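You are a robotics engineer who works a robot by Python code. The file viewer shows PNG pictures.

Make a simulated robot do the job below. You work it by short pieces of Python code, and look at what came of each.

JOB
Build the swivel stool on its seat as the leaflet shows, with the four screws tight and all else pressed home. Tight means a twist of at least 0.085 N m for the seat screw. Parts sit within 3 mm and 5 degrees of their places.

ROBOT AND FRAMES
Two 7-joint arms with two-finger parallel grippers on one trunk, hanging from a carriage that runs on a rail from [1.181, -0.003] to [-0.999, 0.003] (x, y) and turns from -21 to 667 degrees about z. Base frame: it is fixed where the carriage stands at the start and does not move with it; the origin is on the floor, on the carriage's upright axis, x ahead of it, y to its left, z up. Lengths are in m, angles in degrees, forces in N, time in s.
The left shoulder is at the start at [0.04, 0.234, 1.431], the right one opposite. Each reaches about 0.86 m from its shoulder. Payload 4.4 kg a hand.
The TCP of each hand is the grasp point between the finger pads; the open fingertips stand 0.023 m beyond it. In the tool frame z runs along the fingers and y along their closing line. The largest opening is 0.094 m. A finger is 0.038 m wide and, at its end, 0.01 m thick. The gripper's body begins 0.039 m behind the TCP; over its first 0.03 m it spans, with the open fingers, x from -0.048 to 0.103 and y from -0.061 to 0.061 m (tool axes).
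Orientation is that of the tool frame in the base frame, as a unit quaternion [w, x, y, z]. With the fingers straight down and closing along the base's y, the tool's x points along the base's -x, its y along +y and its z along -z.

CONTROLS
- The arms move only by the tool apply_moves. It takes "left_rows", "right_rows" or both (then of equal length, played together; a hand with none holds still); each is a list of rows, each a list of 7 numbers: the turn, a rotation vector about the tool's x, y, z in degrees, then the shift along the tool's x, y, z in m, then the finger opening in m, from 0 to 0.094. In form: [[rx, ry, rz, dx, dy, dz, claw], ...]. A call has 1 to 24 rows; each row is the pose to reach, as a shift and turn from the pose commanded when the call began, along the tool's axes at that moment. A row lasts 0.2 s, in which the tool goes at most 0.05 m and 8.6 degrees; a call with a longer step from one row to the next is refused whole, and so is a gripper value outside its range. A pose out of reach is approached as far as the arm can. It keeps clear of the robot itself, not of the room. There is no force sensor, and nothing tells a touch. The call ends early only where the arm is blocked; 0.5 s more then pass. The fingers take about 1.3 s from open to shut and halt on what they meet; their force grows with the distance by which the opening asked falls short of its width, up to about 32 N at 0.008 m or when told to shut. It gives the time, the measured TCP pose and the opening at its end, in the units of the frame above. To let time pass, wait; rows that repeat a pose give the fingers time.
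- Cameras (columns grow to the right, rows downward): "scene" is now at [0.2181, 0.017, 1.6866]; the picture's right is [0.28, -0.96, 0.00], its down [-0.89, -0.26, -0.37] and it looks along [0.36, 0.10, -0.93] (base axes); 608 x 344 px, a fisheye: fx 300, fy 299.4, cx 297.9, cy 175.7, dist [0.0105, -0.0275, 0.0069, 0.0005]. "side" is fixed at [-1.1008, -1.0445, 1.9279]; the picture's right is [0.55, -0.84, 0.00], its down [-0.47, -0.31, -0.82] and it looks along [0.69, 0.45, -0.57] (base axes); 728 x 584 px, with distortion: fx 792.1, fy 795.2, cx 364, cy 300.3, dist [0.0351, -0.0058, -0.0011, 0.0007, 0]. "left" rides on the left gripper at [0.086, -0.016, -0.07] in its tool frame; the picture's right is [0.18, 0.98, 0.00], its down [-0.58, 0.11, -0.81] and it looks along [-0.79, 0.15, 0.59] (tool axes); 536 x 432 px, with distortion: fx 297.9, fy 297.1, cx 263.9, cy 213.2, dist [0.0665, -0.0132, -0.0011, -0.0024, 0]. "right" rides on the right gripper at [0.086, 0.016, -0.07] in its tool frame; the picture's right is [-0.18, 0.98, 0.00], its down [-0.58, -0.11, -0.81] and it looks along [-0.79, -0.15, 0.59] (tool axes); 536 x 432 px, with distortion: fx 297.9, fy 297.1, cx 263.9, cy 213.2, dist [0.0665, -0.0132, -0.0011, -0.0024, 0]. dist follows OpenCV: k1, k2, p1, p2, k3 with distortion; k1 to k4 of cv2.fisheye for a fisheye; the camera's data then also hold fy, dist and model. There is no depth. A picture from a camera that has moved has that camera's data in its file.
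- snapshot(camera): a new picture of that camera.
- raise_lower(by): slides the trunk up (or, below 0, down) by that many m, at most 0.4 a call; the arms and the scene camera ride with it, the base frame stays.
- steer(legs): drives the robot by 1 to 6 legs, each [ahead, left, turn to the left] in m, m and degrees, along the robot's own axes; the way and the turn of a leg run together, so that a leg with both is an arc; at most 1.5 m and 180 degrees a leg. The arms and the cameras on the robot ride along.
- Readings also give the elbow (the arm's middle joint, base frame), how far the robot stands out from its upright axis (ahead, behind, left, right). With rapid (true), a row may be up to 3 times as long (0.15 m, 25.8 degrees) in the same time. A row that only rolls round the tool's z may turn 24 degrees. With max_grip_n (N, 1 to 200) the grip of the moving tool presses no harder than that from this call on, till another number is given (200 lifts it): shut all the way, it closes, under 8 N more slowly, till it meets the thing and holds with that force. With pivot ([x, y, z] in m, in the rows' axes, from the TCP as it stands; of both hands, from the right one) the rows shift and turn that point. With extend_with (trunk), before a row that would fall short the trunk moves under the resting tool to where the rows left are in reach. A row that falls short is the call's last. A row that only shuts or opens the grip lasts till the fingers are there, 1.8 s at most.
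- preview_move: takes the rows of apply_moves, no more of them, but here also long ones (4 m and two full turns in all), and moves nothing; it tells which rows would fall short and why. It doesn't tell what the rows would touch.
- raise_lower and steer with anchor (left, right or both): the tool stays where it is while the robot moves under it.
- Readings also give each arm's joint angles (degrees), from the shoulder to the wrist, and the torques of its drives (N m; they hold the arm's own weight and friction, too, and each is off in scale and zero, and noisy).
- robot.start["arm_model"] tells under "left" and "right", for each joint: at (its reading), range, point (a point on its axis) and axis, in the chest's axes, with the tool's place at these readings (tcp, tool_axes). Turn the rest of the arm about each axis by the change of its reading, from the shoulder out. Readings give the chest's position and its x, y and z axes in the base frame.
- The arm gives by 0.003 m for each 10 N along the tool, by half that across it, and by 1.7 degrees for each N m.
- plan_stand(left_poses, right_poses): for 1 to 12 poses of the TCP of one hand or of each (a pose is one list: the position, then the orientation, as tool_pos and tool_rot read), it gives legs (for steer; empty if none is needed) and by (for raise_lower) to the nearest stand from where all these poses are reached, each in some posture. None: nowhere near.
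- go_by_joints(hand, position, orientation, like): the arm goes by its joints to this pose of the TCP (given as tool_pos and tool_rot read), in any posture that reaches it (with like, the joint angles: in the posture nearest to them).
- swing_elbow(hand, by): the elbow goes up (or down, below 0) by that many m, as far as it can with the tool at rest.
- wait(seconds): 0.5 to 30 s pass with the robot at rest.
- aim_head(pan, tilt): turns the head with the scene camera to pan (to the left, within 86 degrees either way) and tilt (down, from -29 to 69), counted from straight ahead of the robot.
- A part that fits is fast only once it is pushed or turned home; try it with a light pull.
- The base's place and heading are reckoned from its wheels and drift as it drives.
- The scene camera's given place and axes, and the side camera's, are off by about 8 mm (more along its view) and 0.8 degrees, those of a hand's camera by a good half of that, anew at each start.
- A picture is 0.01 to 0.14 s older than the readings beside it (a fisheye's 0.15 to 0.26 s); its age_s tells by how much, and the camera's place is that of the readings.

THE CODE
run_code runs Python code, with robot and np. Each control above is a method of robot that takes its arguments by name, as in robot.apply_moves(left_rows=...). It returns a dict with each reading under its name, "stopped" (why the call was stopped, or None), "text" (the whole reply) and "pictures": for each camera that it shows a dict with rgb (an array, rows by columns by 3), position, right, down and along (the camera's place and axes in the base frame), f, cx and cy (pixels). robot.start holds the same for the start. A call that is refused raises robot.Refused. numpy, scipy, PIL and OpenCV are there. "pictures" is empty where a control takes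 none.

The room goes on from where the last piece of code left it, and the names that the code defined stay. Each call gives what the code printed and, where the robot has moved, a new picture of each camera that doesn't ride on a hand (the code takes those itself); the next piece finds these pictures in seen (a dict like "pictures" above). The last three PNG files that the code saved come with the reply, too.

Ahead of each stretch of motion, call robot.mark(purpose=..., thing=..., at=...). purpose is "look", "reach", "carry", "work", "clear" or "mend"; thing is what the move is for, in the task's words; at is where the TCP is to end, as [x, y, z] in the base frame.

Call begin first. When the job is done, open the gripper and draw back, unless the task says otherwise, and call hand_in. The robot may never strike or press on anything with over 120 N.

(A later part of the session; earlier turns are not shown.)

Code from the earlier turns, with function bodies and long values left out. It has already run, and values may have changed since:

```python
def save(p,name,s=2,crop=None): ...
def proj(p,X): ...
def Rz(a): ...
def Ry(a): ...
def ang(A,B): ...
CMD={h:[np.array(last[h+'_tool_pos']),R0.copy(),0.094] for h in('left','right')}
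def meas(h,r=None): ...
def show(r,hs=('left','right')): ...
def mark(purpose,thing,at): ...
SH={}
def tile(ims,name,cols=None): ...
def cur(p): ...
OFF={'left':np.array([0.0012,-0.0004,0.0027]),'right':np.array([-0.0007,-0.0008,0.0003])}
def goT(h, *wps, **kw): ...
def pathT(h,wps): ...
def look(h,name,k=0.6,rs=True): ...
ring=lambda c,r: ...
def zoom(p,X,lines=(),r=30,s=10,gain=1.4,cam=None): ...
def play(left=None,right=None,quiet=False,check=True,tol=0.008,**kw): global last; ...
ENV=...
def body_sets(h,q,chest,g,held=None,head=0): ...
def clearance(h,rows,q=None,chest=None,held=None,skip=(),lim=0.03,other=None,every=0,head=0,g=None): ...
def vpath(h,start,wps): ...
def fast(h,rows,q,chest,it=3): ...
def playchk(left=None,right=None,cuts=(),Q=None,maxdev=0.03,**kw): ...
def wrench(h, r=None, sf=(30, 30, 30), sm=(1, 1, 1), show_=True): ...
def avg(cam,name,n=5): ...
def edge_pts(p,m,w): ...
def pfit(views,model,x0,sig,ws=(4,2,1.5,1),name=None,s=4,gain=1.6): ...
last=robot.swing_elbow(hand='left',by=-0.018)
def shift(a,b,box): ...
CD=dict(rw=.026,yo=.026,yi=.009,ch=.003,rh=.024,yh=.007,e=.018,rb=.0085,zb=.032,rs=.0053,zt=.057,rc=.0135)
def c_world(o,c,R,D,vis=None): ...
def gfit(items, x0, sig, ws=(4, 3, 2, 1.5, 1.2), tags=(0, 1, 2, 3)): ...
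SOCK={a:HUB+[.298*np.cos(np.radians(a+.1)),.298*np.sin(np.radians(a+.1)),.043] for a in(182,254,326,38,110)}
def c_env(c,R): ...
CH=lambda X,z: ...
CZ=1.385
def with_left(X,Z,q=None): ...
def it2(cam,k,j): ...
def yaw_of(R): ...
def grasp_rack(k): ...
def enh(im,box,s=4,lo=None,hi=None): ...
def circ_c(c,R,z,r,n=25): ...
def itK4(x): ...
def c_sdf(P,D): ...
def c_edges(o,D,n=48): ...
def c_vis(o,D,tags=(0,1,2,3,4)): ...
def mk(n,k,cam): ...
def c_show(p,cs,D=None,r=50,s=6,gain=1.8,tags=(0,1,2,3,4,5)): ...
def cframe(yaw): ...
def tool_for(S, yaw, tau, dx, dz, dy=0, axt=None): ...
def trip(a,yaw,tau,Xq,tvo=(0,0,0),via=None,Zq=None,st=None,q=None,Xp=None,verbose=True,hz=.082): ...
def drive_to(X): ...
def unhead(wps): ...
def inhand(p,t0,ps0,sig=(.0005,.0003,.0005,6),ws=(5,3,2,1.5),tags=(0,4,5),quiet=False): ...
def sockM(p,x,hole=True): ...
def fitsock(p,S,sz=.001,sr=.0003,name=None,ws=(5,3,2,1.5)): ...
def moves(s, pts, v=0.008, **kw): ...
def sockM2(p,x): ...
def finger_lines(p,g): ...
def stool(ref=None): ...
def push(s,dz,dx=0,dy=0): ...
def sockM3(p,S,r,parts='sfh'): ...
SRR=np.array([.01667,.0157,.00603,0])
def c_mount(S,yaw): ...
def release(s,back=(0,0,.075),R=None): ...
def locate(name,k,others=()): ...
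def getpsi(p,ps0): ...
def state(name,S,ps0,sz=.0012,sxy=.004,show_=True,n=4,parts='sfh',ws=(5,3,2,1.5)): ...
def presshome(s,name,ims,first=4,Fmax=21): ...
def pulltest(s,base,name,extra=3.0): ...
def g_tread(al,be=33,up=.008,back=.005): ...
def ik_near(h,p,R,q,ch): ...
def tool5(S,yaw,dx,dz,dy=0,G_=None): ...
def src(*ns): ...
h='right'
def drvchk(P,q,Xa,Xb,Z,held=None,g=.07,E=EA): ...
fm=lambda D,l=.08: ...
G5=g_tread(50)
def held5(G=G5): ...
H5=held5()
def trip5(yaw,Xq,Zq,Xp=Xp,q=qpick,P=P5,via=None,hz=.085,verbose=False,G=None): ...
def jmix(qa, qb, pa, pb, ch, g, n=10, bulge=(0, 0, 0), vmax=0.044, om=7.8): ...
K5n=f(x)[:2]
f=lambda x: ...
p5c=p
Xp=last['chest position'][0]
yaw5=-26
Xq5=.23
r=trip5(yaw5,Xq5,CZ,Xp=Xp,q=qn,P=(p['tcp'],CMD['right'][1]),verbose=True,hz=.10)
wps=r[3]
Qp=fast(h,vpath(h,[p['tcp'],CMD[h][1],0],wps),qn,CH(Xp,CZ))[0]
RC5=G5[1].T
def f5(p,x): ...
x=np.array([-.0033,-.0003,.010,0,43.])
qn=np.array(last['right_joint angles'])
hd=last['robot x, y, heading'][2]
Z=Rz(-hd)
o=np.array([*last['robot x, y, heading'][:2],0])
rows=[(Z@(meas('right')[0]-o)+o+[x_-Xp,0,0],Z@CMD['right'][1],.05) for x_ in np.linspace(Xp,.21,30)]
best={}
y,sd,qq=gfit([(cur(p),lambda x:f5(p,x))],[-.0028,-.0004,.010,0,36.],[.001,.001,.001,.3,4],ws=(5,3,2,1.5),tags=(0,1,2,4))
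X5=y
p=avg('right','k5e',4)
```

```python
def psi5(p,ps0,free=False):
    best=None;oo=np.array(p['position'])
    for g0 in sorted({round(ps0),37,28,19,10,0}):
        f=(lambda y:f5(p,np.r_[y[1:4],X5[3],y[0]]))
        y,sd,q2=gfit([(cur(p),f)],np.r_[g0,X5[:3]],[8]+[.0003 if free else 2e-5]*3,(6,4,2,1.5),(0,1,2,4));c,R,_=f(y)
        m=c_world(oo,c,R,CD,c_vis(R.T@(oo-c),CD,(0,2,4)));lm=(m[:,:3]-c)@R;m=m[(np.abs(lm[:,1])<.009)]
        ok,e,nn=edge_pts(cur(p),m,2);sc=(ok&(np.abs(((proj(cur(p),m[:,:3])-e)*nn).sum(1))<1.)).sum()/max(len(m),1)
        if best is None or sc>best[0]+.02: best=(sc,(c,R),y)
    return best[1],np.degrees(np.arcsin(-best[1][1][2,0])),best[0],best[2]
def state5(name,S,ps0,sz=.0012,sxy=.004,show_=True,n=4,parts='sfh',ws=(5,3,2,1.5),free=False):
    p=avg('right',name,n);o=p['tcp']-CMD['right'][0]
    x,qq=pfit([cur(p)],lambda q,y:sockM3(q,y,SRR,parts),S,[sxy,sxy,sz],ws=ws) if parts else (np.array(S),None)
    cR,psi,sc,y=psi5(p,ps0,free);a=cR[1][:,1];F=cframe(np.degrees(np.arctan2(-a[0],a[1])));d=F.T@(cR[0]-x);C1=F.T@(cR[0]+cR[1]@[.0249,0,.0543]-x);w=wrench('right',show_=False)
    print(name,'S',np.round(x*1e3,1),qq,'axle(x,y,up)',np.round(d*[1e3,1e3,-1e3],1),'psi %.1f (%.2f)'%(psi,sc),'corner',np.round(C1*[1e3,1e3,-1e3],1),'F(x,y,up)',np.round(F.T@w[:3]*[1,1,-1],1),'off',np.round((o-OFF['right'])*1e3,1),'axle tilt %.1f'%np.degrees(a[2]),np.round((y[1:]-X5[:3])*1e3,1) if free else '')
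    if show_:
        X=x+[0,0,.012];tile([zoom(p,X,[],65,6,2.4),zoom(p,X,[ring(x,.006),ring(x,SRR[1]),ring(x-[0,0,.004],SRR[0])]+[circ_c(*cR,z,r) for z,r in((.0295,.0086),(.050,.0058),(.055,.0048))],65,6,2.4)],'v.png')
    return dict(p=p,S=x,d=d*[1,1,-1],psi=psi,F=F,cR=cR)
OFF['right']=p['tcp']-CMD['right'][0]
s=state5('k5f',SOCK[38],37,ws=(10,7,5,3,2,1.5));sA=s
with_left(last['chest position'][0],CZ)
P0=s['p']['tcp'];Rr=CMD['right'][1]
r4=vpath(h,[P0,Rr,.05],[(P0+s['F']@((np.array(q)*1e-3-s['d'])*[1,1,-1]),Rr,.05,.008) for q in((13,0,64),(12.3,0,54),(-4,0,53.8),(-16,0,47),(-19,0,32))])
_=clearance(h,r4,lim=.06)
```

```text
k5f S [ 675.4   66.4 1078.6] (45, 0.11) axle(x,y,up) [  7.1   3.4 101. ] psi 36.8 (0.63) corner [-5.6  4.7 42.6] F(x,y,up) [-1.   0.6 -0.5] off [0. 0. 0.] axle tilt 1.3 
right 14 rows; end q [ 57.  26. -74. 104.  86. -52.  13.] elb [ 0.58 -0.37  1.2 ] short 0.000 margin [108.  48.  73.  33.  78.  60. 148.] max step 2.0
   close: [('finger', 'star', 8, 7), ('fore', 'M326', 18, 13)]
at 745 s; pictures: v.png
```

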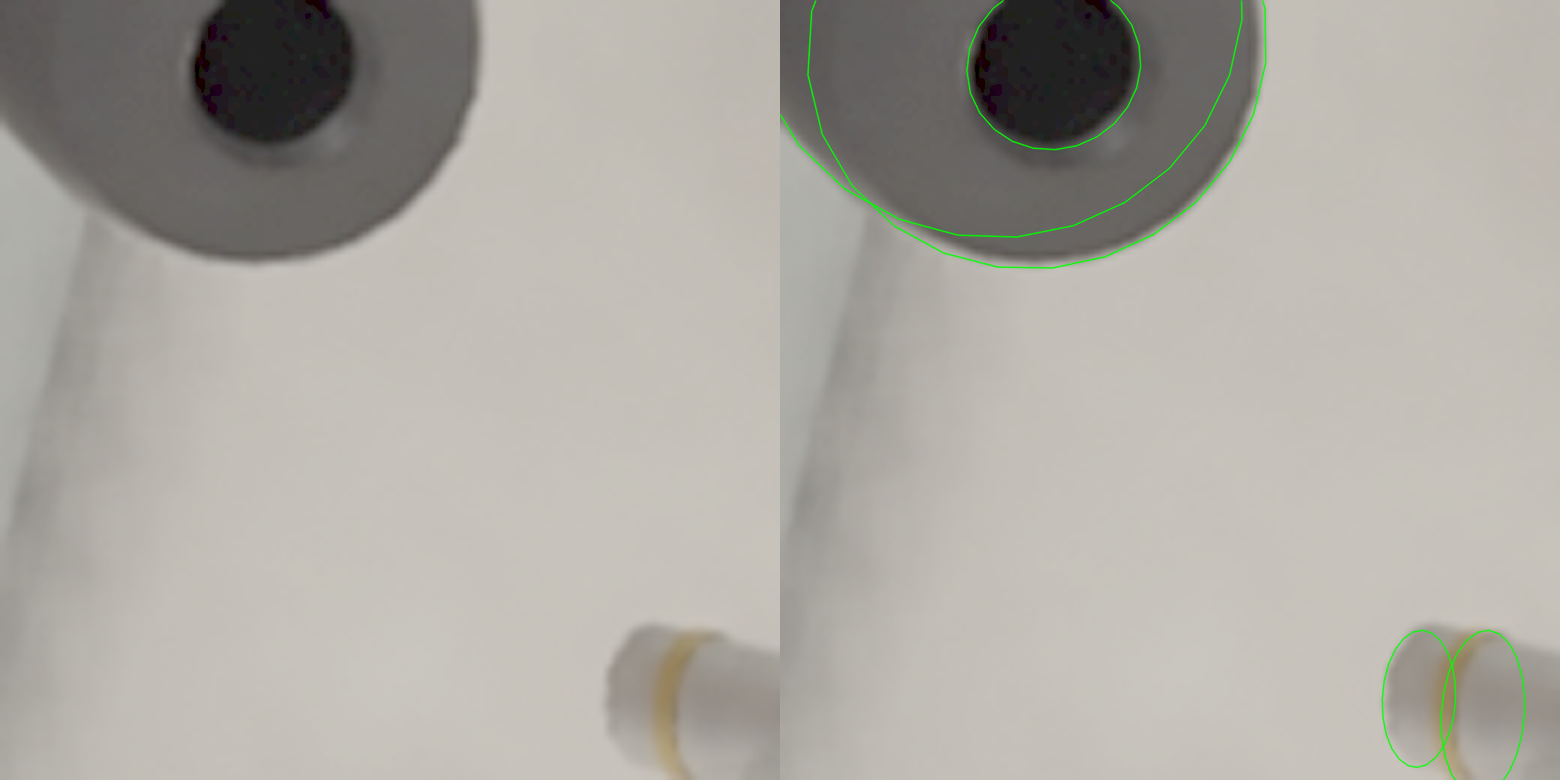

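```python
for nm,ps,t0 in(('k5a',0,None),('k5b',0,None),('k5c',0,None),('k5d',37,X5[:3]),('k5f',37,X5[:3])):
    pp=SH[nm];t0=pp['Rt'].T@(K5n[0]-pp['tcp']) if t0 is None else t0
    y,sd,qq=gfit([(cur(pp),lambda x:f5(pp,x))],np.r_[t0,0,ps],[.002,.002,.002,3,4],ws=(6,4,3,2,1.5,1.2),tags=(0,1,2,4))
    y2,sd2,qq2=gfit([(cur(pp),lambda x:f5(pp,x))],np.r_[y[:3],0,y[4]],[.002,.002,.002,.01,4],ws=(3,2,1.5,1.2),tags=(0,1))
    print(nm,np.round(y*[1e3,1e3,1e3,1,1],2),qq,'| no tilt',np.round(y2*[1e3,1e3,1e3,1,1],2),qq2)
Gm=lambda X:(-(Ry(X[3])@RC5).T@X[:3],(Ry(X[3])@RC5).T)
for yw in(-26,-32,-38,-44):
    G_=Gm(np.r_[X5[:3],0,0])
    r4=vpath(h,[P0,Rr,.05],[tool5(s['S'],yw,a*1e-3,b*1e-3,G_=G_)+(.05,.008) for a,b in((13,64),(12.3,54),(-4,53.8),(-16,47),(-19,30))])
    print(yw);_=clearance(h,r4,lim=.06)
```

```text
k5a [-13.39  -1.94  87.77  -0.37   2.55] (146, 0.19) | no tilt [-13.28  -1.9   87.64  -0.     3.65] (128, 0.11)
k5b [-2.36  1.59  9.27  0.48  0.33] (95, 0.28) | no tilt [-2.48  1.61  9.19 -0.    0.92] (77, 0.31)
k5c [-1.8  -0.36 10.2   0.68  0.61] (71, 0.36) | no tilt [-2.02 -0.39 10.12 -0.    1.25] (56, 0.34)
k5d [-2.56 -0.29 10.3  -1.29 36.96] (75, 0.21) | no tilt [-1.91 -0.25 10.36 -0.   38.81] (58, 0.33)
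k5f [-2.25 -0.13 10.08 -1.55 37.2 ] (74, 0.28) | no tilt [-1.89 -0.2  10.38 -0.   38.57] (58, 0.29)
-26
right 14 rows; end q [ 57.  26. -74. 103.  86. -52.  12.] elb [ 0.58 -0.37  1.2 ] short 0.000 margin [108.  48.  73.  33.  78.  60. 148.] max step 2.0
   close: [('finger', 'star', 8, 7), ('fore', 'M326', 18, 13), ('body', 'star', 60, 13)]
-32
right 14 rows; end q [ 56.  27. -74. 106.  79. -50.  22.] elb [ 0.57 -0.38  1.19] short 0.000 margin [108.  48.  73.  32.  80.  60. 141.] max step 2.0
   close: [('finger', 'star', 8, 7), ('fore', 'M326', 21, 13), ('cam', 'star', 57, 13), ('body', 'star', 60, 13)]
-38
right 14 rows; end q [ 55.  28. -74. 109.  70. -49.  32.] elb [ 0.57 -0.38  1.19] short 0.000 margin [108.  48.  73.  29.  81.  60. 131.] max step 4.0
   close: [('finger', 'star', 8, 7), ('fore', 'M326', 24, 13), ('cam', 'star', 51, 13), ('body', 'star', 60, 13)]
-44
right 14 rows; end q [ 53.  28. -73. 112.  62. -49.  42.] elb [ 0.56 -0.39  1.18] short 0.000 margin [108.  48.  74.  28.  81.  60. 123.] max step 6.0
   close: [('finger', 'star', 8, 7), ('fore', 'M326', 28, 13), ('cam', 'star', 46, 13), ('body', 'star', 60, 13)]
at 745 s; pictures: none, as the robot has not moved
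```

```python
X5=np.array([-.0020,-.00025,.01035,-.3,38.])
mark('carry','caster',tool5(s['S'],yaw5,-.02,.034)[0])
last=robot.swing_elbow(hand='right',by=.04);show(last,('right',))
p=look('right','k5g');OFF['right']=p['tcp']-CMD['right'][0]
s=state5('k5g',s['S'],38,show_=False);sA=s
G_=Gm(X5);Rr=tool5(s['S'],yaw5,0,0,G_=G_)[1];print('rot to square',ang(Rr,s['p']['Rt']))
r4=vpath(h,[s['p']['tcp'],s['p']['Rt'],.05],[tool5(s['S'],yaw5,a*1e-3,b*1e-3,G_=G_)+(.05,.008) for a,b in((13,64),(12.3,54),(-4,53.8),(-16,47),(-19,30))])
_=clearance(h,r4,lim=.06)
goT('right',tool5(s['S'],yaw5,.0145,.0645,G_=G_)+(None,.012),tol=.02)
s=state5('k5h',s['S'],38);sB=s
```

```text
right pos [0.6694 0.0646 1.1842] err [-6.1 -2.3 -5.7] rot [-0.1  0.   0. ] grip 0.0485 q [69.5, 26.9, -81.2, 110.8, 88.3, -47.5, 25.0] elb [0.6069, -0.379, 1.2674] tq [18.77, 0.25, 9.33, 1.87, 0.2, 0.85, -0.09]
t 745.9 chest [0.2396, -0.0016, 1.3814] stopped None
k5g tcp [0.6696 0.0635 1.185 ] off [-5.9 -3.4 -4.9] cam-meas [ 0.4 -2.2  1.6] rot [ 0.01 -0.04 -0.03]
k5g S [ 675.6   66.5 1078.4] (46, 0.11) axle(x,y,up) [  7.4   2.8 100.9] psi 37.8 (0.60) corner [-6.2  3.3 42.8] F(x,y,up) [ 1.3  0.6 -0.1] off [0. 0. 0.] axle tilt 0.5 
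rot to square 0.7663049038828003
right 14 rows; end q [ 64.  27. -83. 103.  91. -45.  12.] elb [ 0.59 -0.38  1.23] short 0.000 margin [101.  50.  63.  33.  73.  68. 147.] max step 2.0
   close: [('finger', 'star', 8, 7), ('fore', 'M326', 32, 13), ('body', 'star', 60, 13)]
right pos [0.6622 0.065  1.148 ] err [-5.7 -2.4 -5.6] rot [-0.   0.   0.1] grip 0.0485 q [66.2, 26.7, -83.0, 109.9, 85.5, -46.0, 23.1] elb [0.6023, -0.3736, 1.2473] tq [18.77, -0.64, 9.12, 2.46, 0.09, 0.91, 0.02]
t 747.2 chest [0.2395, -0.0016, 1.3814] stopped None
k5h S [ 674.6   66.2 1079.8] (65, 0.11) axle(x,y,up) [14.2  1.5 63.1] psi 38.2 (0.57) corner [0.2 1.6 5. ] F(x,y,up) [-0.2 -1.4 -0.3] off [-0.1  0.9 -0.1] axle tilt 0.1
at 747 s; pictures: scene, side, v.png
```

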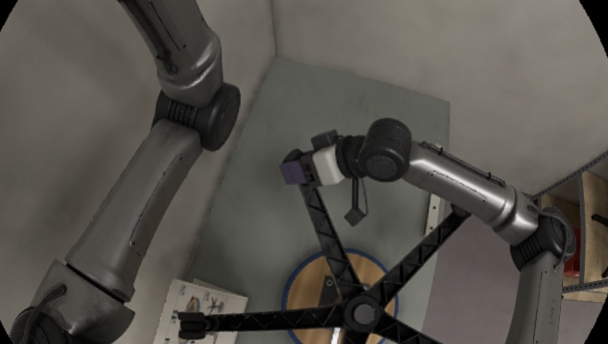

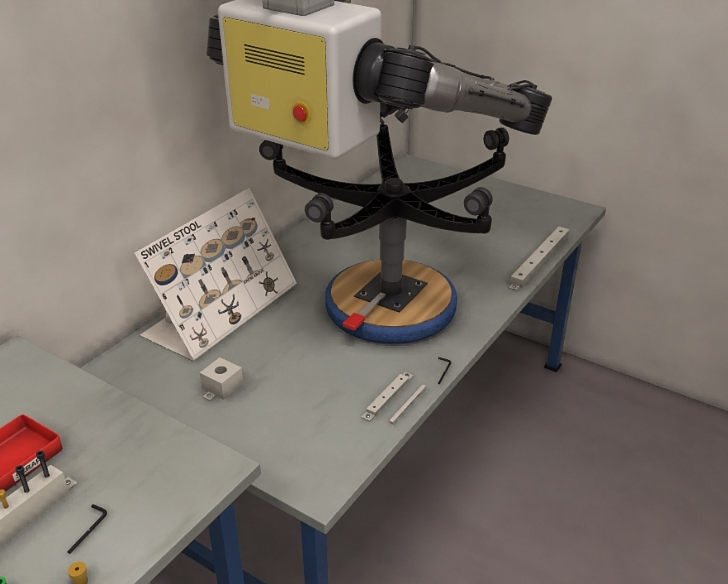

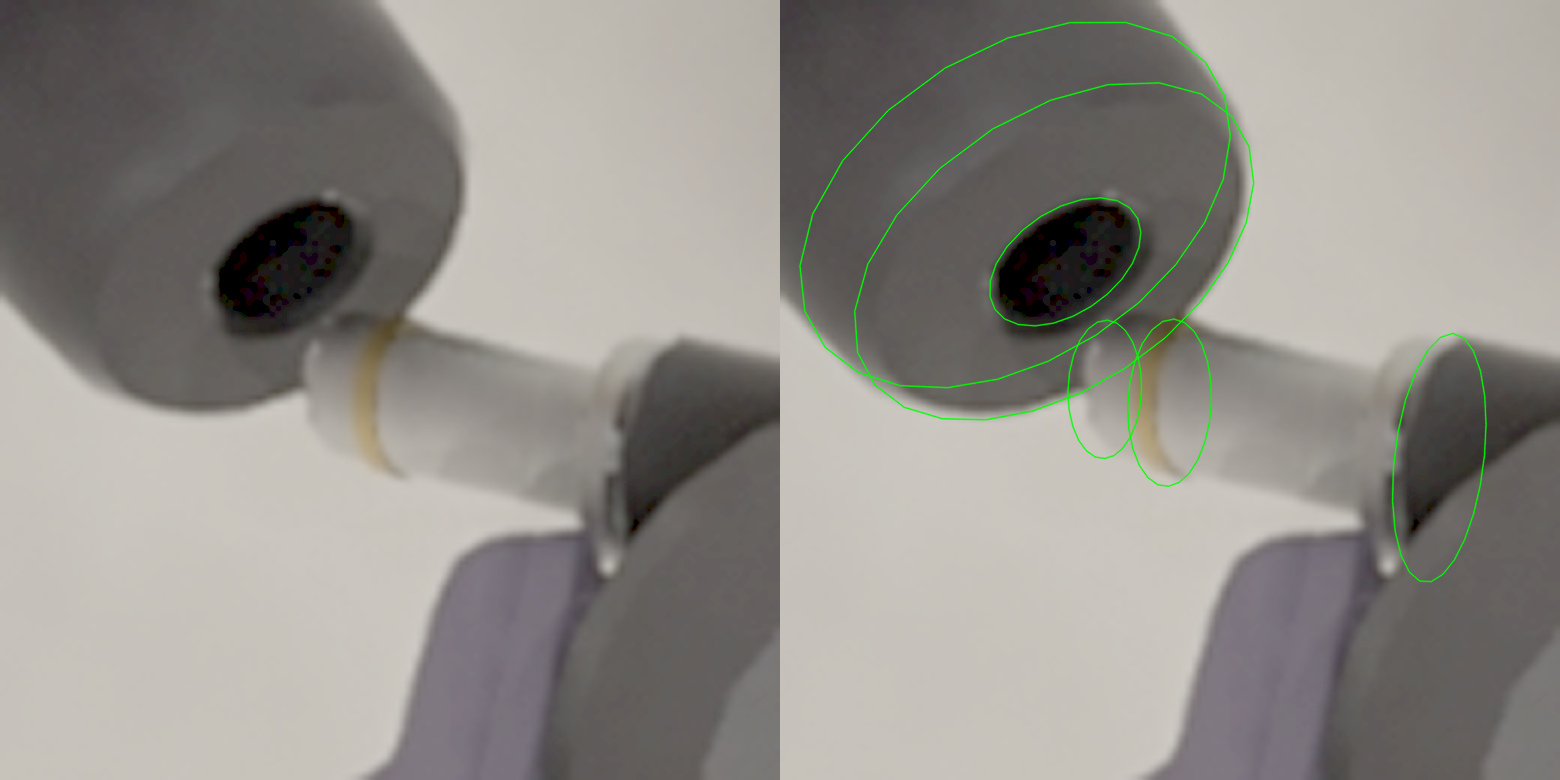

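```python
pA,pB=cur(sA['p']),cur(sB['p']);F=sB['F'];cB=sB['cR'][0]
def rep(n,x,qq): print(n,np.round(x[:3]*1e3,1),qq,'axle',np.round(F.T@(cB-x[:3])*[1e3,1e3,-1e3],1),np.round(x[3:]*1e3,2))
rep('B size',*pfit([pB],lambda q,y:sockM3(q,y,SRR),sB['S'],[.01,.01,.01],ws=(3,2,1.5)))
rep('A size',*pfit([pA],lambda q,y:sockM3(q,y,SRR),sA['S'],[.01,.01,.01],ws=(3,2,1.5)))
rep('AB',*pfit([pA,pB],lambda q,y:sockM3(q,y,SRR),sB['S'],[.01,.01,.01],ws=(3,2,1.5)))
rep('AB free',*pfit([pA,pB],lambda q,y:sockM3(q,y[:3],np.r_[y[3:6],0]),np.r_[sB['S'],SRR[:3]],[.01,.01,.01,.001,.001,.001],ws=(3,2,1.5)))
rep('B z',*pfit([pB],lambda q,y:sockM3(q,y,SRR),np.r_[sB['S'][:2],1.0795],[.01,.01,.00005],ws=(3,2,1.5)))
for nm in('k5g','k5h'): print(nm,SH[nm]['tcp_meas'],SH[nm]['tcp_cam'],SH[nm]['cmd'][0])
for nm in SH:
    if nm.startswith('k4') or nm.startswith('c4'): print(nm,end=' ')
```

```text
B size [ 674.5   66.2 1079.8] (65, 0.11) axle [14.2  1.5 63.1] []
A size [ 675.6   66.5 1078.4] (46, 0.11) axle [15.   0.8 64.4] []
AB [ 673.3   64.3 1081. ] (109, 0.3) axle [13.9  3.8 61.8] []
AB free [ 673.7   64.7 1081. ] (108, 0.2) axle [14.1  3.2 61.9] [16.73 15.11  6.27]
B z [ 674.8   66.5 1079.5] (65, 0.1) axle [14.3  1.1 63.3] []
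k5g [0.6694 0.0646 1.1842] [0.6698 0.0624 1.1858] [0.6755 0.0669 1.1899]
k5h [0.6622 0.065  1.148 ] [0.6617 0.0649 1.1492] [0.6679 0.0674 1.1536]
k4a k4b k4c k4d k4e k4f k4g k4h0 k4h1 k4i
at 747 s; pictures: none, as the robot has not moved
```

```python
a_,b_=sA['p'],sB['p']
dp=((a_['cmd'][0]-b_['cmd'][0])+(a_['tcp_meas']-b_['tcp_meas']))/2
for nm,Ra in(('cam',a_['Rt']),('cmd',a_['cmd'][1]@b_['cmd'][1].T@b_['Rt']),('meas',a_['R_meas']@b_['R_meas'].T@b_['Rt'])):
    pA2=cur({**a_,'tcp':b_['tcp']+dp,'Rt':Ra})
    rep('AB '+nm,*pfit([pA2,pB],lambda q,y:sockM3(q,y,SRR),sB['S'],[.01,.01,.01],ws=(3,2,1.5)))
    rep('AB free '+nm,*pfit([pA2,pB],lambda q,y:sockM3(q,y[:3],np.r_[y[3:6],0]),np.r_[sB['S'],SRR[:3]],[.01,.01,.01,.001,.001,.001],ws=(3,2,1.5)))
q=avg('scene','sc6',5)
save(zoom(q,sB['S']+[0,0,.02],[ring(sB['S'],SRR[1]),ring(sB['S'],.006)],30,14,2.2),'v.png',1)
```

```text
AB cam [ 674.3   66.  1079.9] (112, 0.3) axle [14.   1.8 63. ] []
AB free cam [ 674.1   65.7 1080.2] (111, 0.18) axle [13.9  2.1 62.7] [16.51 15.49  5.91]
AB cmd [ 674.4   66.  1079.9] (110, 0.11) axle [14.1  1.7 63. ] []
AB free cmd [ 674.5   66.1 1079.9] (110, 0.11) axle [14.1  1.7 63. ] [16.67 15.54  5.99]
AB meas [ 674.3   65.8 1080. ] (109, 0.13) axle [14.1  1.9 62.9] []
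AB free meas [ 674.3   65.9 1080. ] (111, 0.11) axle [14.1  1.9 62.8] [16.66 15.49  6.01]
at 747 s; pictures: v.png
```

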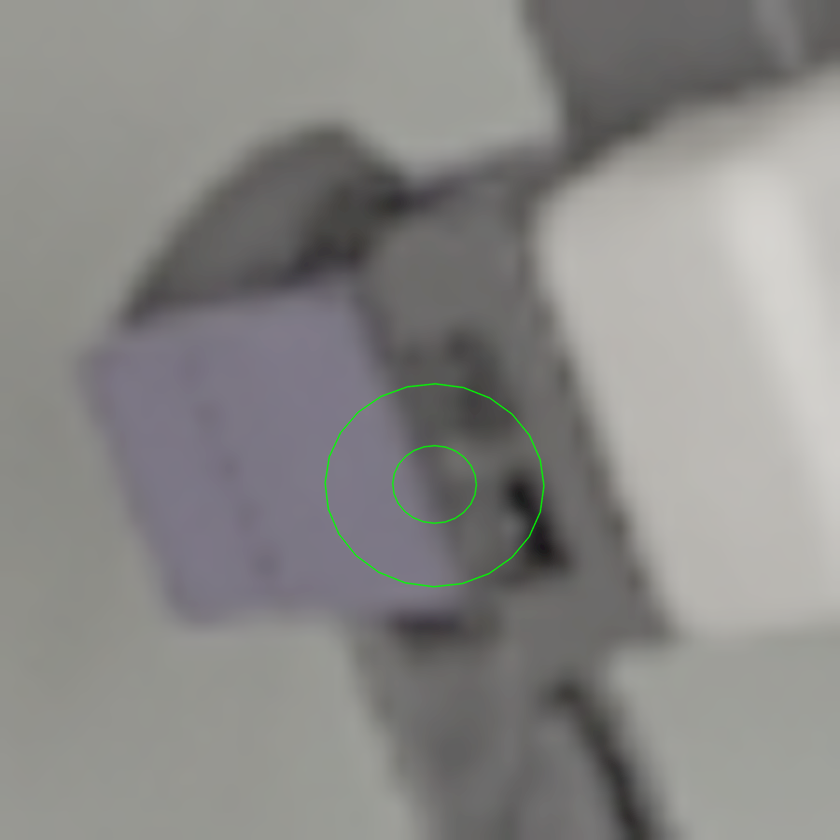

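```python
s=sB;s['S']=np.array([.67445,.0661,1.07985]);s['d']=F.T@(cB-s['S'])*[1,1,-1];print(s['d'])
OFF['right']=s['p']['tcp']-CMD['right'][0]
mark('work','caster',tool5(s['S'],yaw5,-.02,.034)[0])
moves(s,[(14,0,59,.005),(13.5,0,54,.004),(9,0,54.2,.005)])
s=state5('k5i',s['S'],34,sz=.0004,sxy=.001,parts='sf');print(stool())
```

```text
[0.0141 0.0016 0.063 ]
k5i S [ 674.9   65.6 1079.1] (45, 0.2) axle(x,y,up) [ 9.7 -0.2 56.9] psi 34.0 (0.51) corner [-0.   0.1 -2. ] F(x,y,up) [ 2.8 -0.8  5.5] off [-0.3 -0.4  1.9] axle tilt 0.3 
{'seat': [0.02, 0.09], 'tip326': [-0.48, 0.58], 'tip254': [-0.2, -0.35]}
at 749 s; pictures: scene, side, v.png
```

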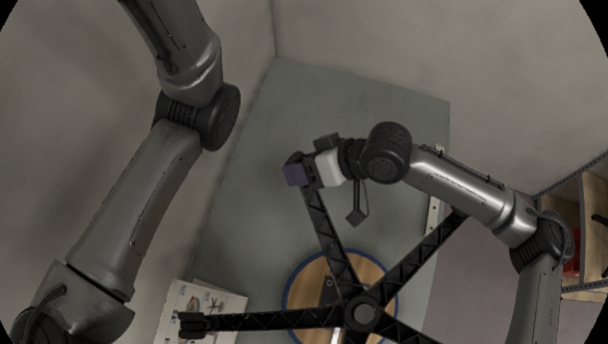

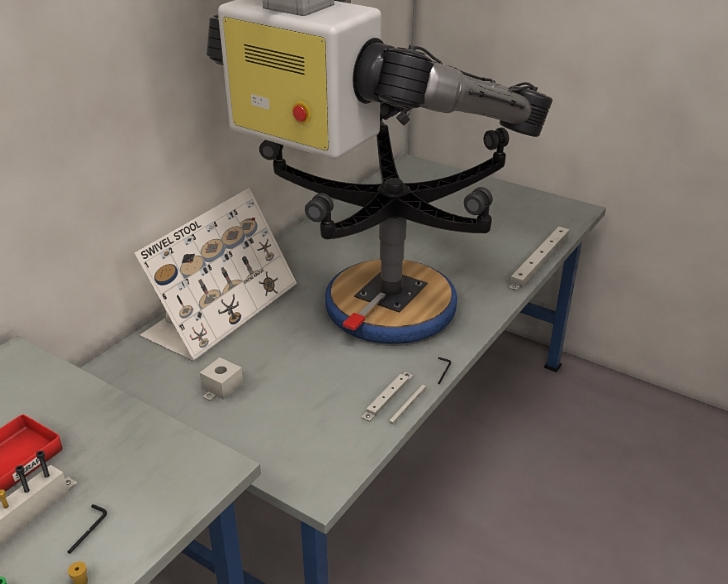

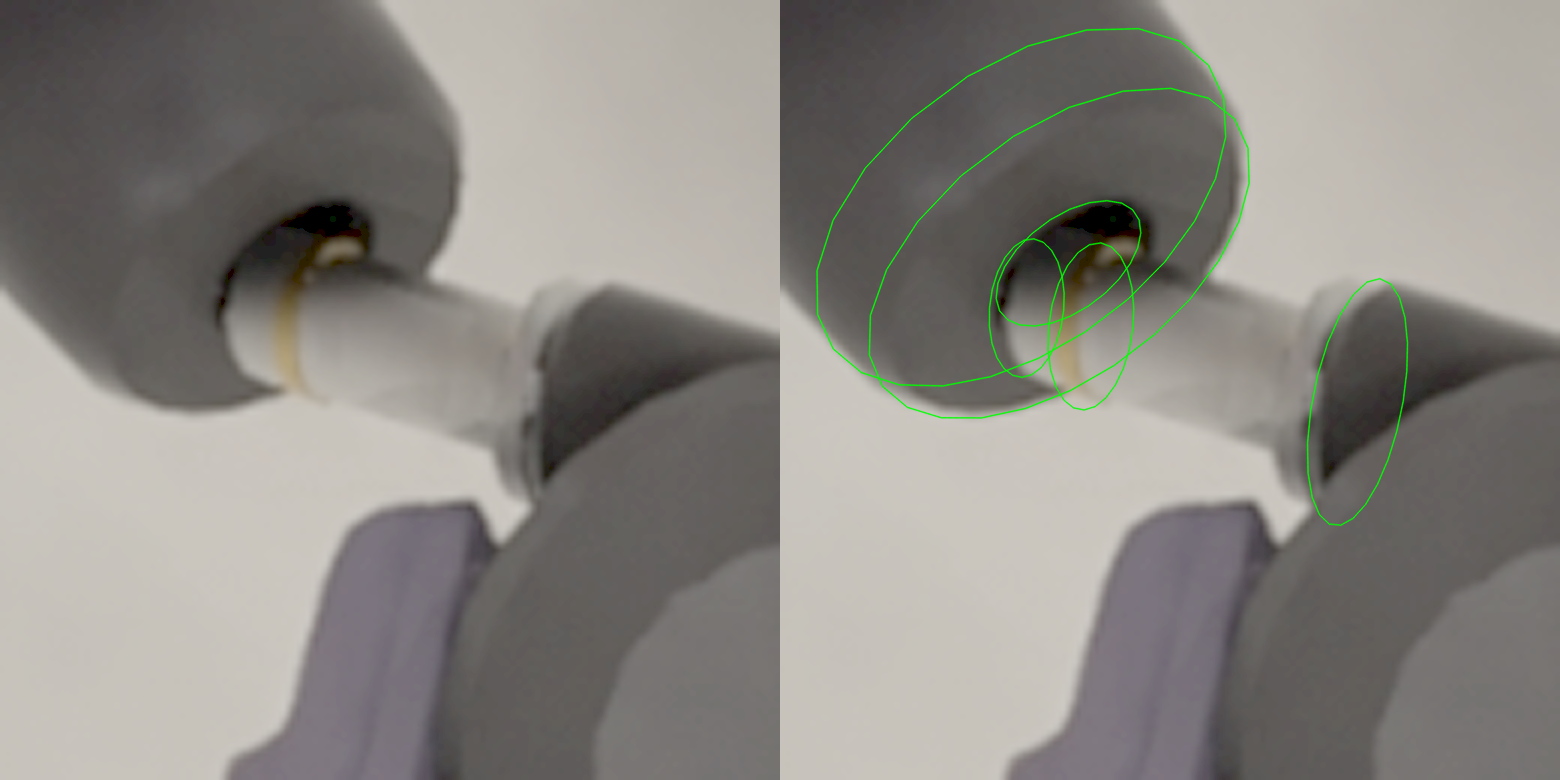

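```python
s['d']=np.array([9,0,54.2])*1e-3
moves(s,[(3.5,0,54.7),(-4,0,53.9),(-11.5,0,51),(-16,0,47)],v=.006)
s=state5('k5j',s['S'],5,sz=.0004,sxy=.001,parts='sf',free=True);print(stool())
```

```text
k5j S [ 674.6   66.2 1079.8] (38, 0.19) axle(x,y,up) [-16.5  -1.1  46.3] psi 5.6 (0.51) corner [  2.9  -1.2 -10.2] F(x,y,up) [ 0.4 -1.5 -0.6] off [-0.1 -1.4 -0.8] axle tilt -0.0 [-0.2 -0.1  0.1]
{'seat': [0.01, 0.04], 'tip326': [-0.43, 0.48], 'tip254': [-0.16, -0.22]}
at 750 s; pictures: scene, side, v.png
```

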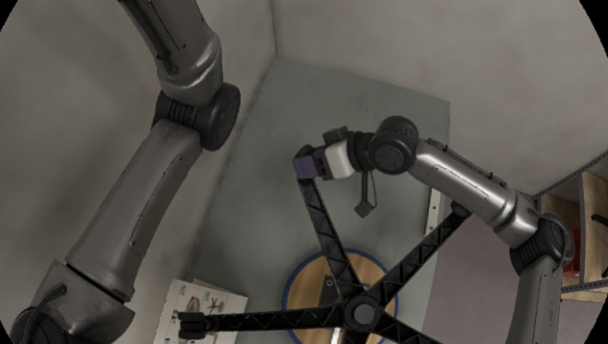

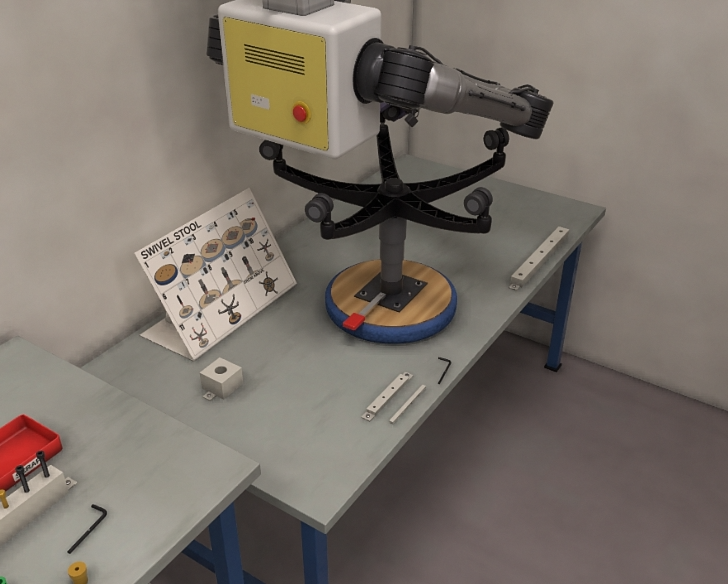

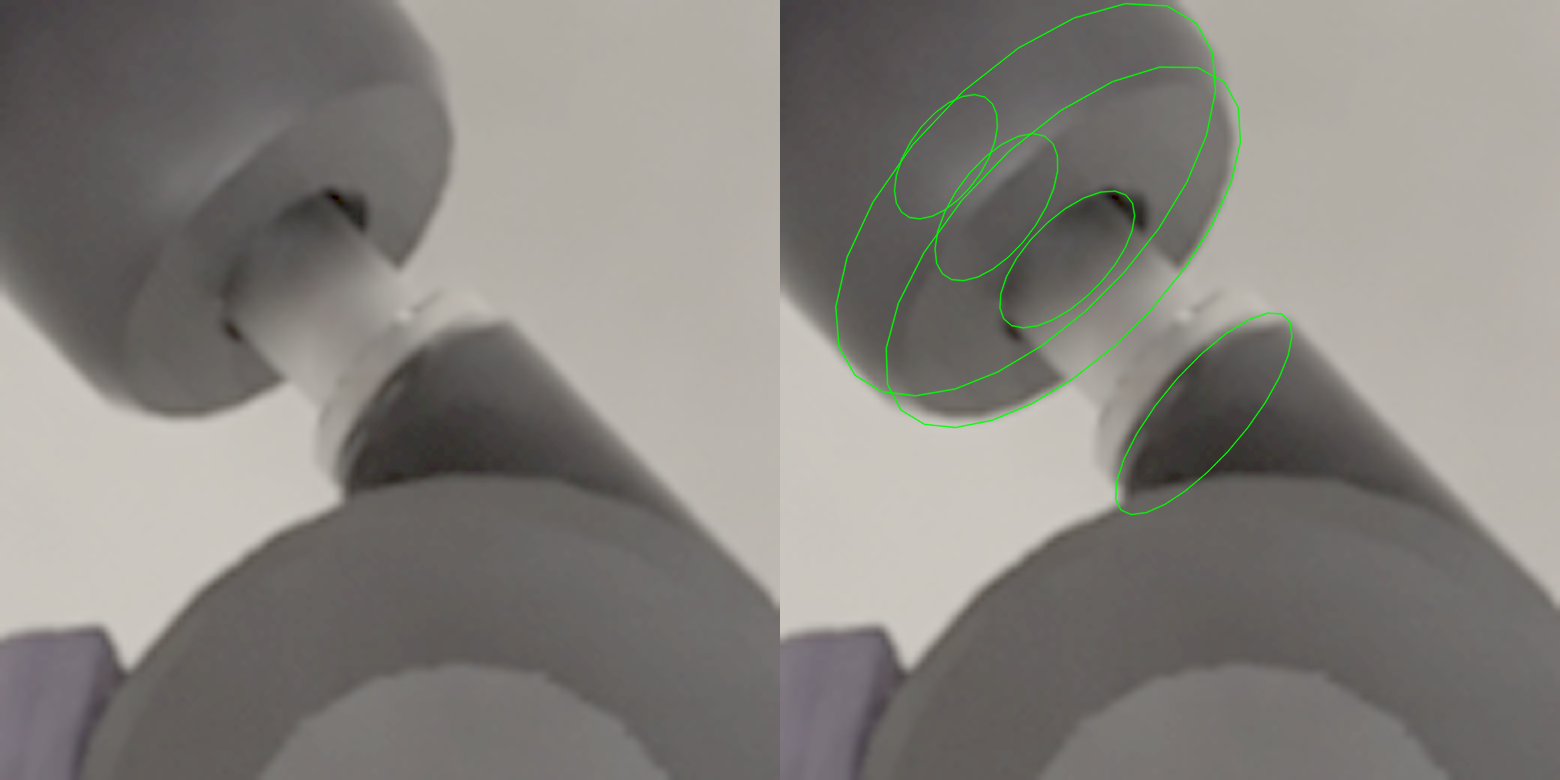

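```python
s['d'][1]=-.0003;base5=(s['p']['tcp']-CMD['right'][0]-OFF['right'])[2]*1e3
moves(s,[(-19.3,0,43),(-19.8,0,32)],v=.005)
s=state5('k5k',s['S'],0,sz=.0004,sxy=.001,parts='s',free=True);print(stool(),base5)
```

```text
k5k S [ 674.8   66.8 1079.8] (24, 0.15) axle(x,y,up) [-19.2  -1.9  34.1] psi 1.7 (0.42) corner [  4.   -1.7 -20.9] F(x,y,up) [ 0.1 -0.7  5.7] off [-0.7 -1.4  1.3] axle tilt 0.1 [-0.1 -0.1  0.1]
{'seat': [0.0, 0.08], 'tip326': [-0.49, 0.54], 'tip254': [-0.19, -0.34]} -0.7571768063678874
at 752 s; pictures: scene, side, v.png
```

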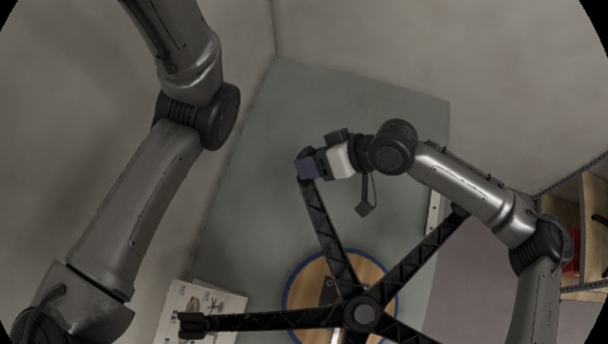

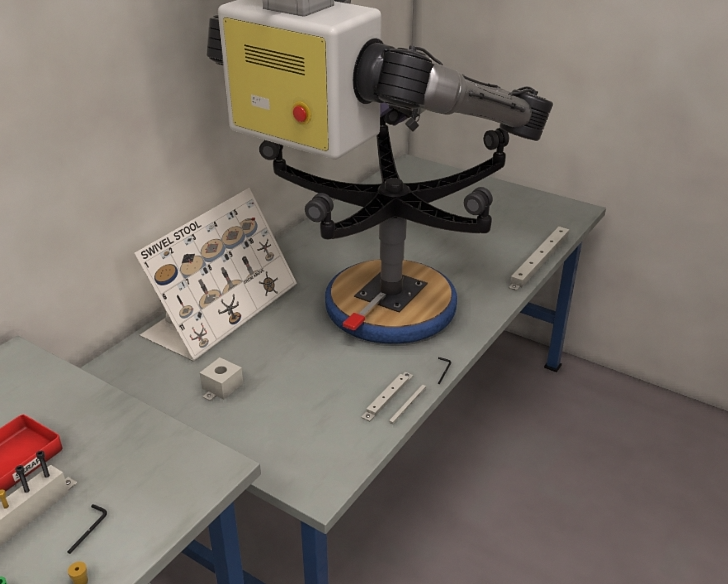

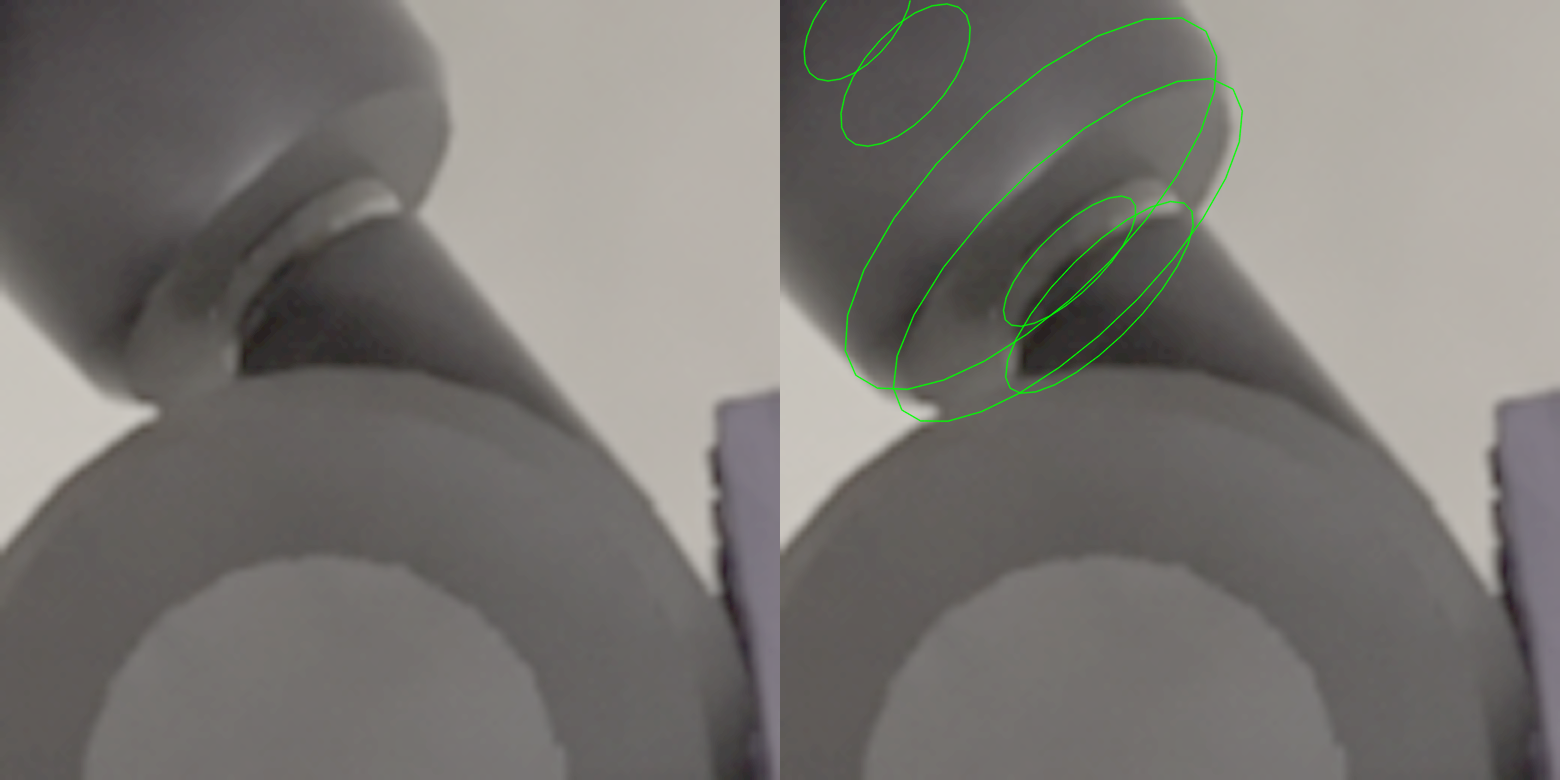

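```python
_=clearance(h,[(meas(h)[0]-[0,0,.012],CMD[h][1],.05)],lim=.05)
ims=[zoom(s['p'],s['S']+[0,0,.005],[],50,4.8,2.2)]
for k,dz in enumerate((4,4,3,2)):
    push(s,dz);s=state5('k5l'+str(k),s['S'],0,sz=.0006,sxy=.0006,parts='s',show_=False,free=True);ims.append(zoom(s['p'],s['S']+[0,0,.005],[],50,4.8,2.2))
    if wrench('right',show_=False)[2]>21: break
print(stool());tile(ims[-4:],'v.png')
```

```text
right 1 rows; end q [ 63.  27. -83. 103.  91. -45.  12.] elb [ 0.59 -0.38  1.23] short 0.000 margin [107.  50.  64.  41.  73.  70. 160.] max step 0
   close: [('finger', 'star', 10, 0), ('fore', 'M326', 28, 0)]
k5l0 S [ 675.    67.  1079.7] (24, 0.19) axle(x,y,up) [-19.3  -1.9  33.9] psi 1.8 (0.42) corner [  4.   -1.8 -21.1] F(x,y,up) [ 0.7 -4.5 12.2] off [-0.5 -1.3  5.1] axle tilt 0.1 [-0.2 -0.   0.1]
k5l1 S [ 675.2   67.1 1079.6] (24, 0.19) axle(x,y,up) [-19.4  -1.9  33.9] psi 1.3 (0.53) corner [  4.3  -1.8 -21. ] F(x,y,up) [ 5.1 -5.3 22. ] off [-0.3 -1.3  8.9] axle tilt 0.1 [-0.3 -0.   0.2]
{'seat': [0.0, 0.06], 'tip326': [-0.51, 0.57], 'tip254': [-0.17, -0.43]}
at 753 s; pictures: scene, side, v.png
```

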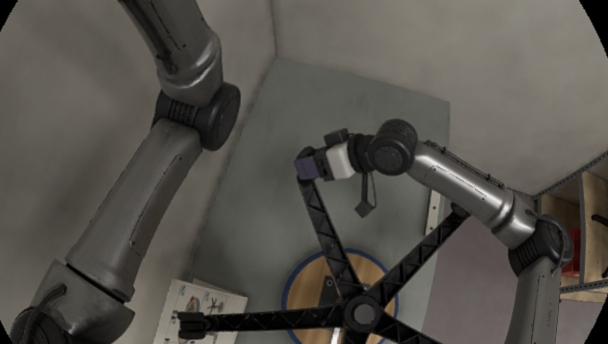

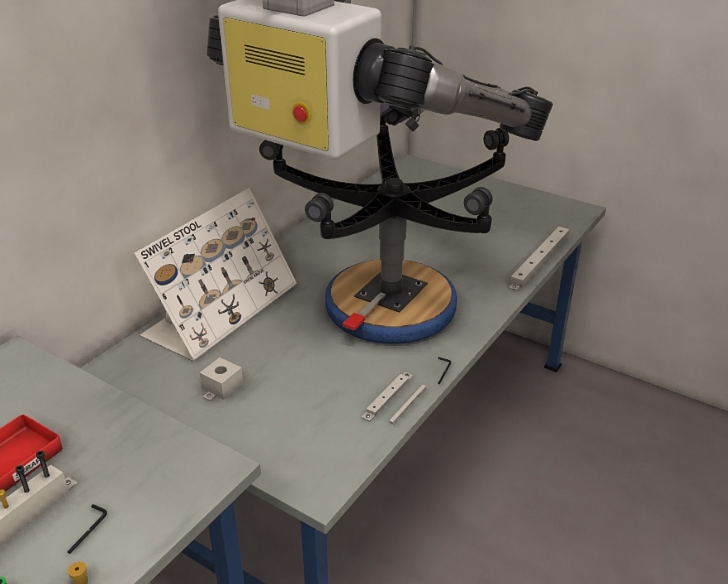

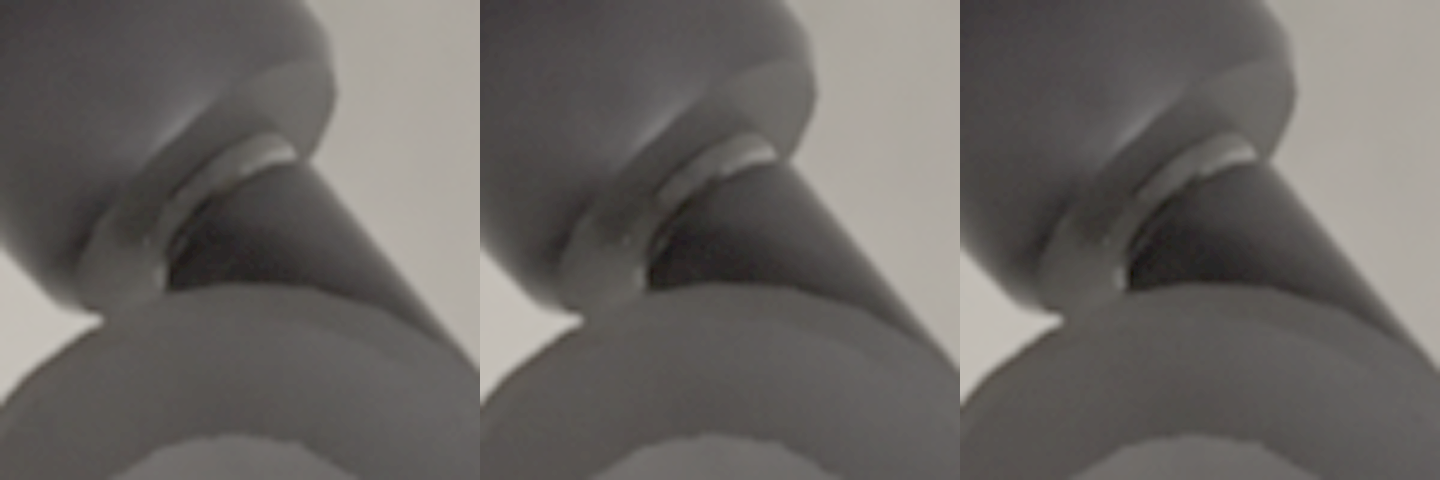

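```python
sP=s;dz=(s['p']['tcp']-CMD['right'][0]-OFF['right'])[2]*1e3-base5;print(dz)
push(s,-dz-3.5)
s=state5('k5m',s['S'],0,sz=.002,sxy=.001,parts='s',show_=False,free=True);print(stool())
tile([zoom(q['p'],sP['S']+[0,0,.005],[],55,7,2.2) for q in(sP,s)],'v.png')
u=proj(cur(sP['p']),sP['S']);print(u,shift(sP['p'],s['p'],(int(u[0])-45,int(u[1])-50,int(u[0])+40,int(u[1])-5)))
```

```text
9.662297278086207
k5m S [ 674.6   66.9 1080.3] (24, 0.19) axle(x,y,up) [-19.2  -2.   34. ] psi 1.5 (0.55) corner [  4.2  -1.8 -20.9] F(x,y,up) [ 1.1 -2.1 -7.4] off [-1.1 -1.5 -3.4] axle tilt 0.2 [-0.2 -0.1  0.2]
{'seat': [0.0, 0.04], 'tip326': [-0.43, 0.48], 'tip254': [-0.17, -0.15]}
[245.3297  97.8446] [-0.07  0.07]
at 754 s; pictures: scene, side, v.png
```

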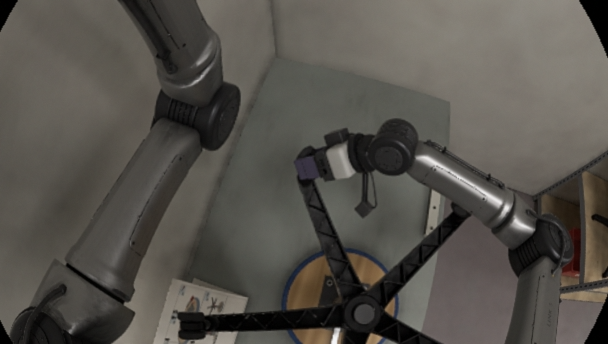

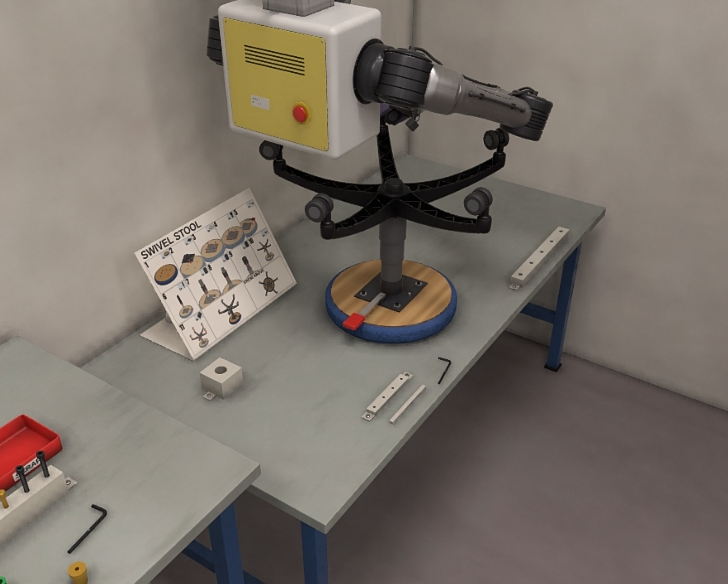

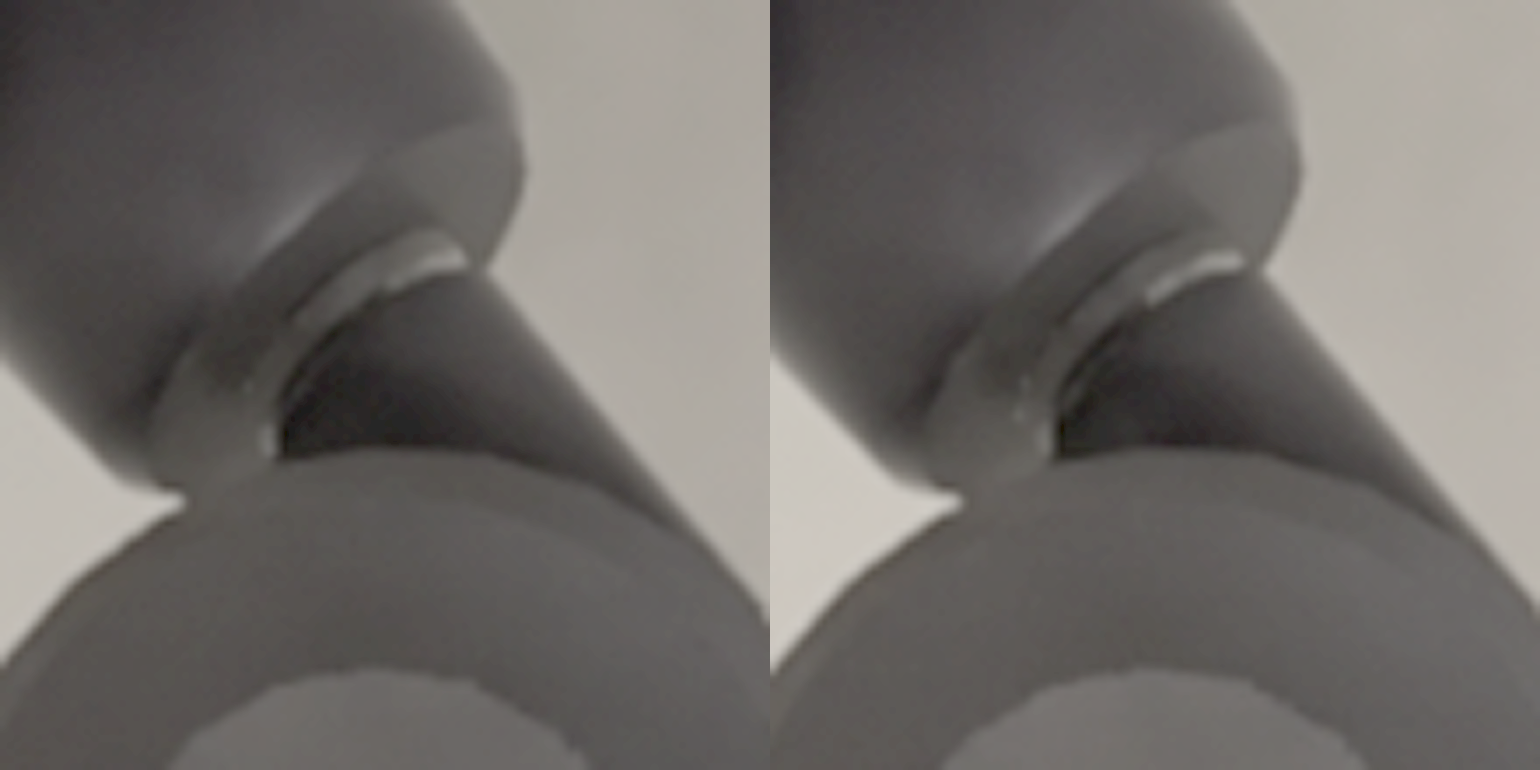

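```python
Rt=CMD[h][1];p0=meas(h)[0];ENV['M38']=c_env(*s['cR'])
w=[(p0-Rt[:,2]*.055,Rt,.07,.025),(p0-Rt[:,2]*.12+[0,0,.07],Rt,.07,.04)]
_=clearance(h,vpath(h,[p0,Rt,.07],w),lim=.06)
mark('clear','caster',w[-1][0])
play(None,[(CMD[h][0]+[0,0,-.003],Rt,.07)],tol=.02,quiet=True)
OFF[h]=meas(h)[0]-CMD[h][0]
q=avg('right','rel5',3);save(q,'a.png',2)
goT('right',*w,tol=.02)
p=avg('right','back5',4);save(p,'b.png',2);print(stool())
```

```text
right 7 rows; end q [ 75.  40. -73. 112. 107. -58.  13.] elb [ 0.58 -0.45  1.31] short 0.000 margin [ 95.  51.  65.  32.  57.  57. 159.] max step 4.0
   close: [('finger', 'M38', 10, 0), ('finger', 'star', 23, 0), ('body', 'M38', 24, 0), ('fore', 'M326', 39, 0), ('conn', 'M38', 40, 0), ('wrist', 'M38', 44, 0)]
right pos [ 0.7026 -0.0428  1.2698] err [-5.8 -3.5 -4.4] rot [-0.3  0.2  0. ] grip 0.0697 q [75.7, 40.4, -73.1, 112.1, 107.8, -57.4, 12.7] elb [0.5773, -0.4525, 1.3158] tq [18.94, 0.69, 9.32, 0.35, 0.36, 0.64, -0.07]
t 757.4 chest [0.2392, -0.0003, 1.3819] stopped None
{'seat': [0.01, 0.05], 'tip326': [-0.37, 0.38], 'tip254': [-0.17, -0.19]}
at 757 s; pictures: scene, side, a.png, b.png
```

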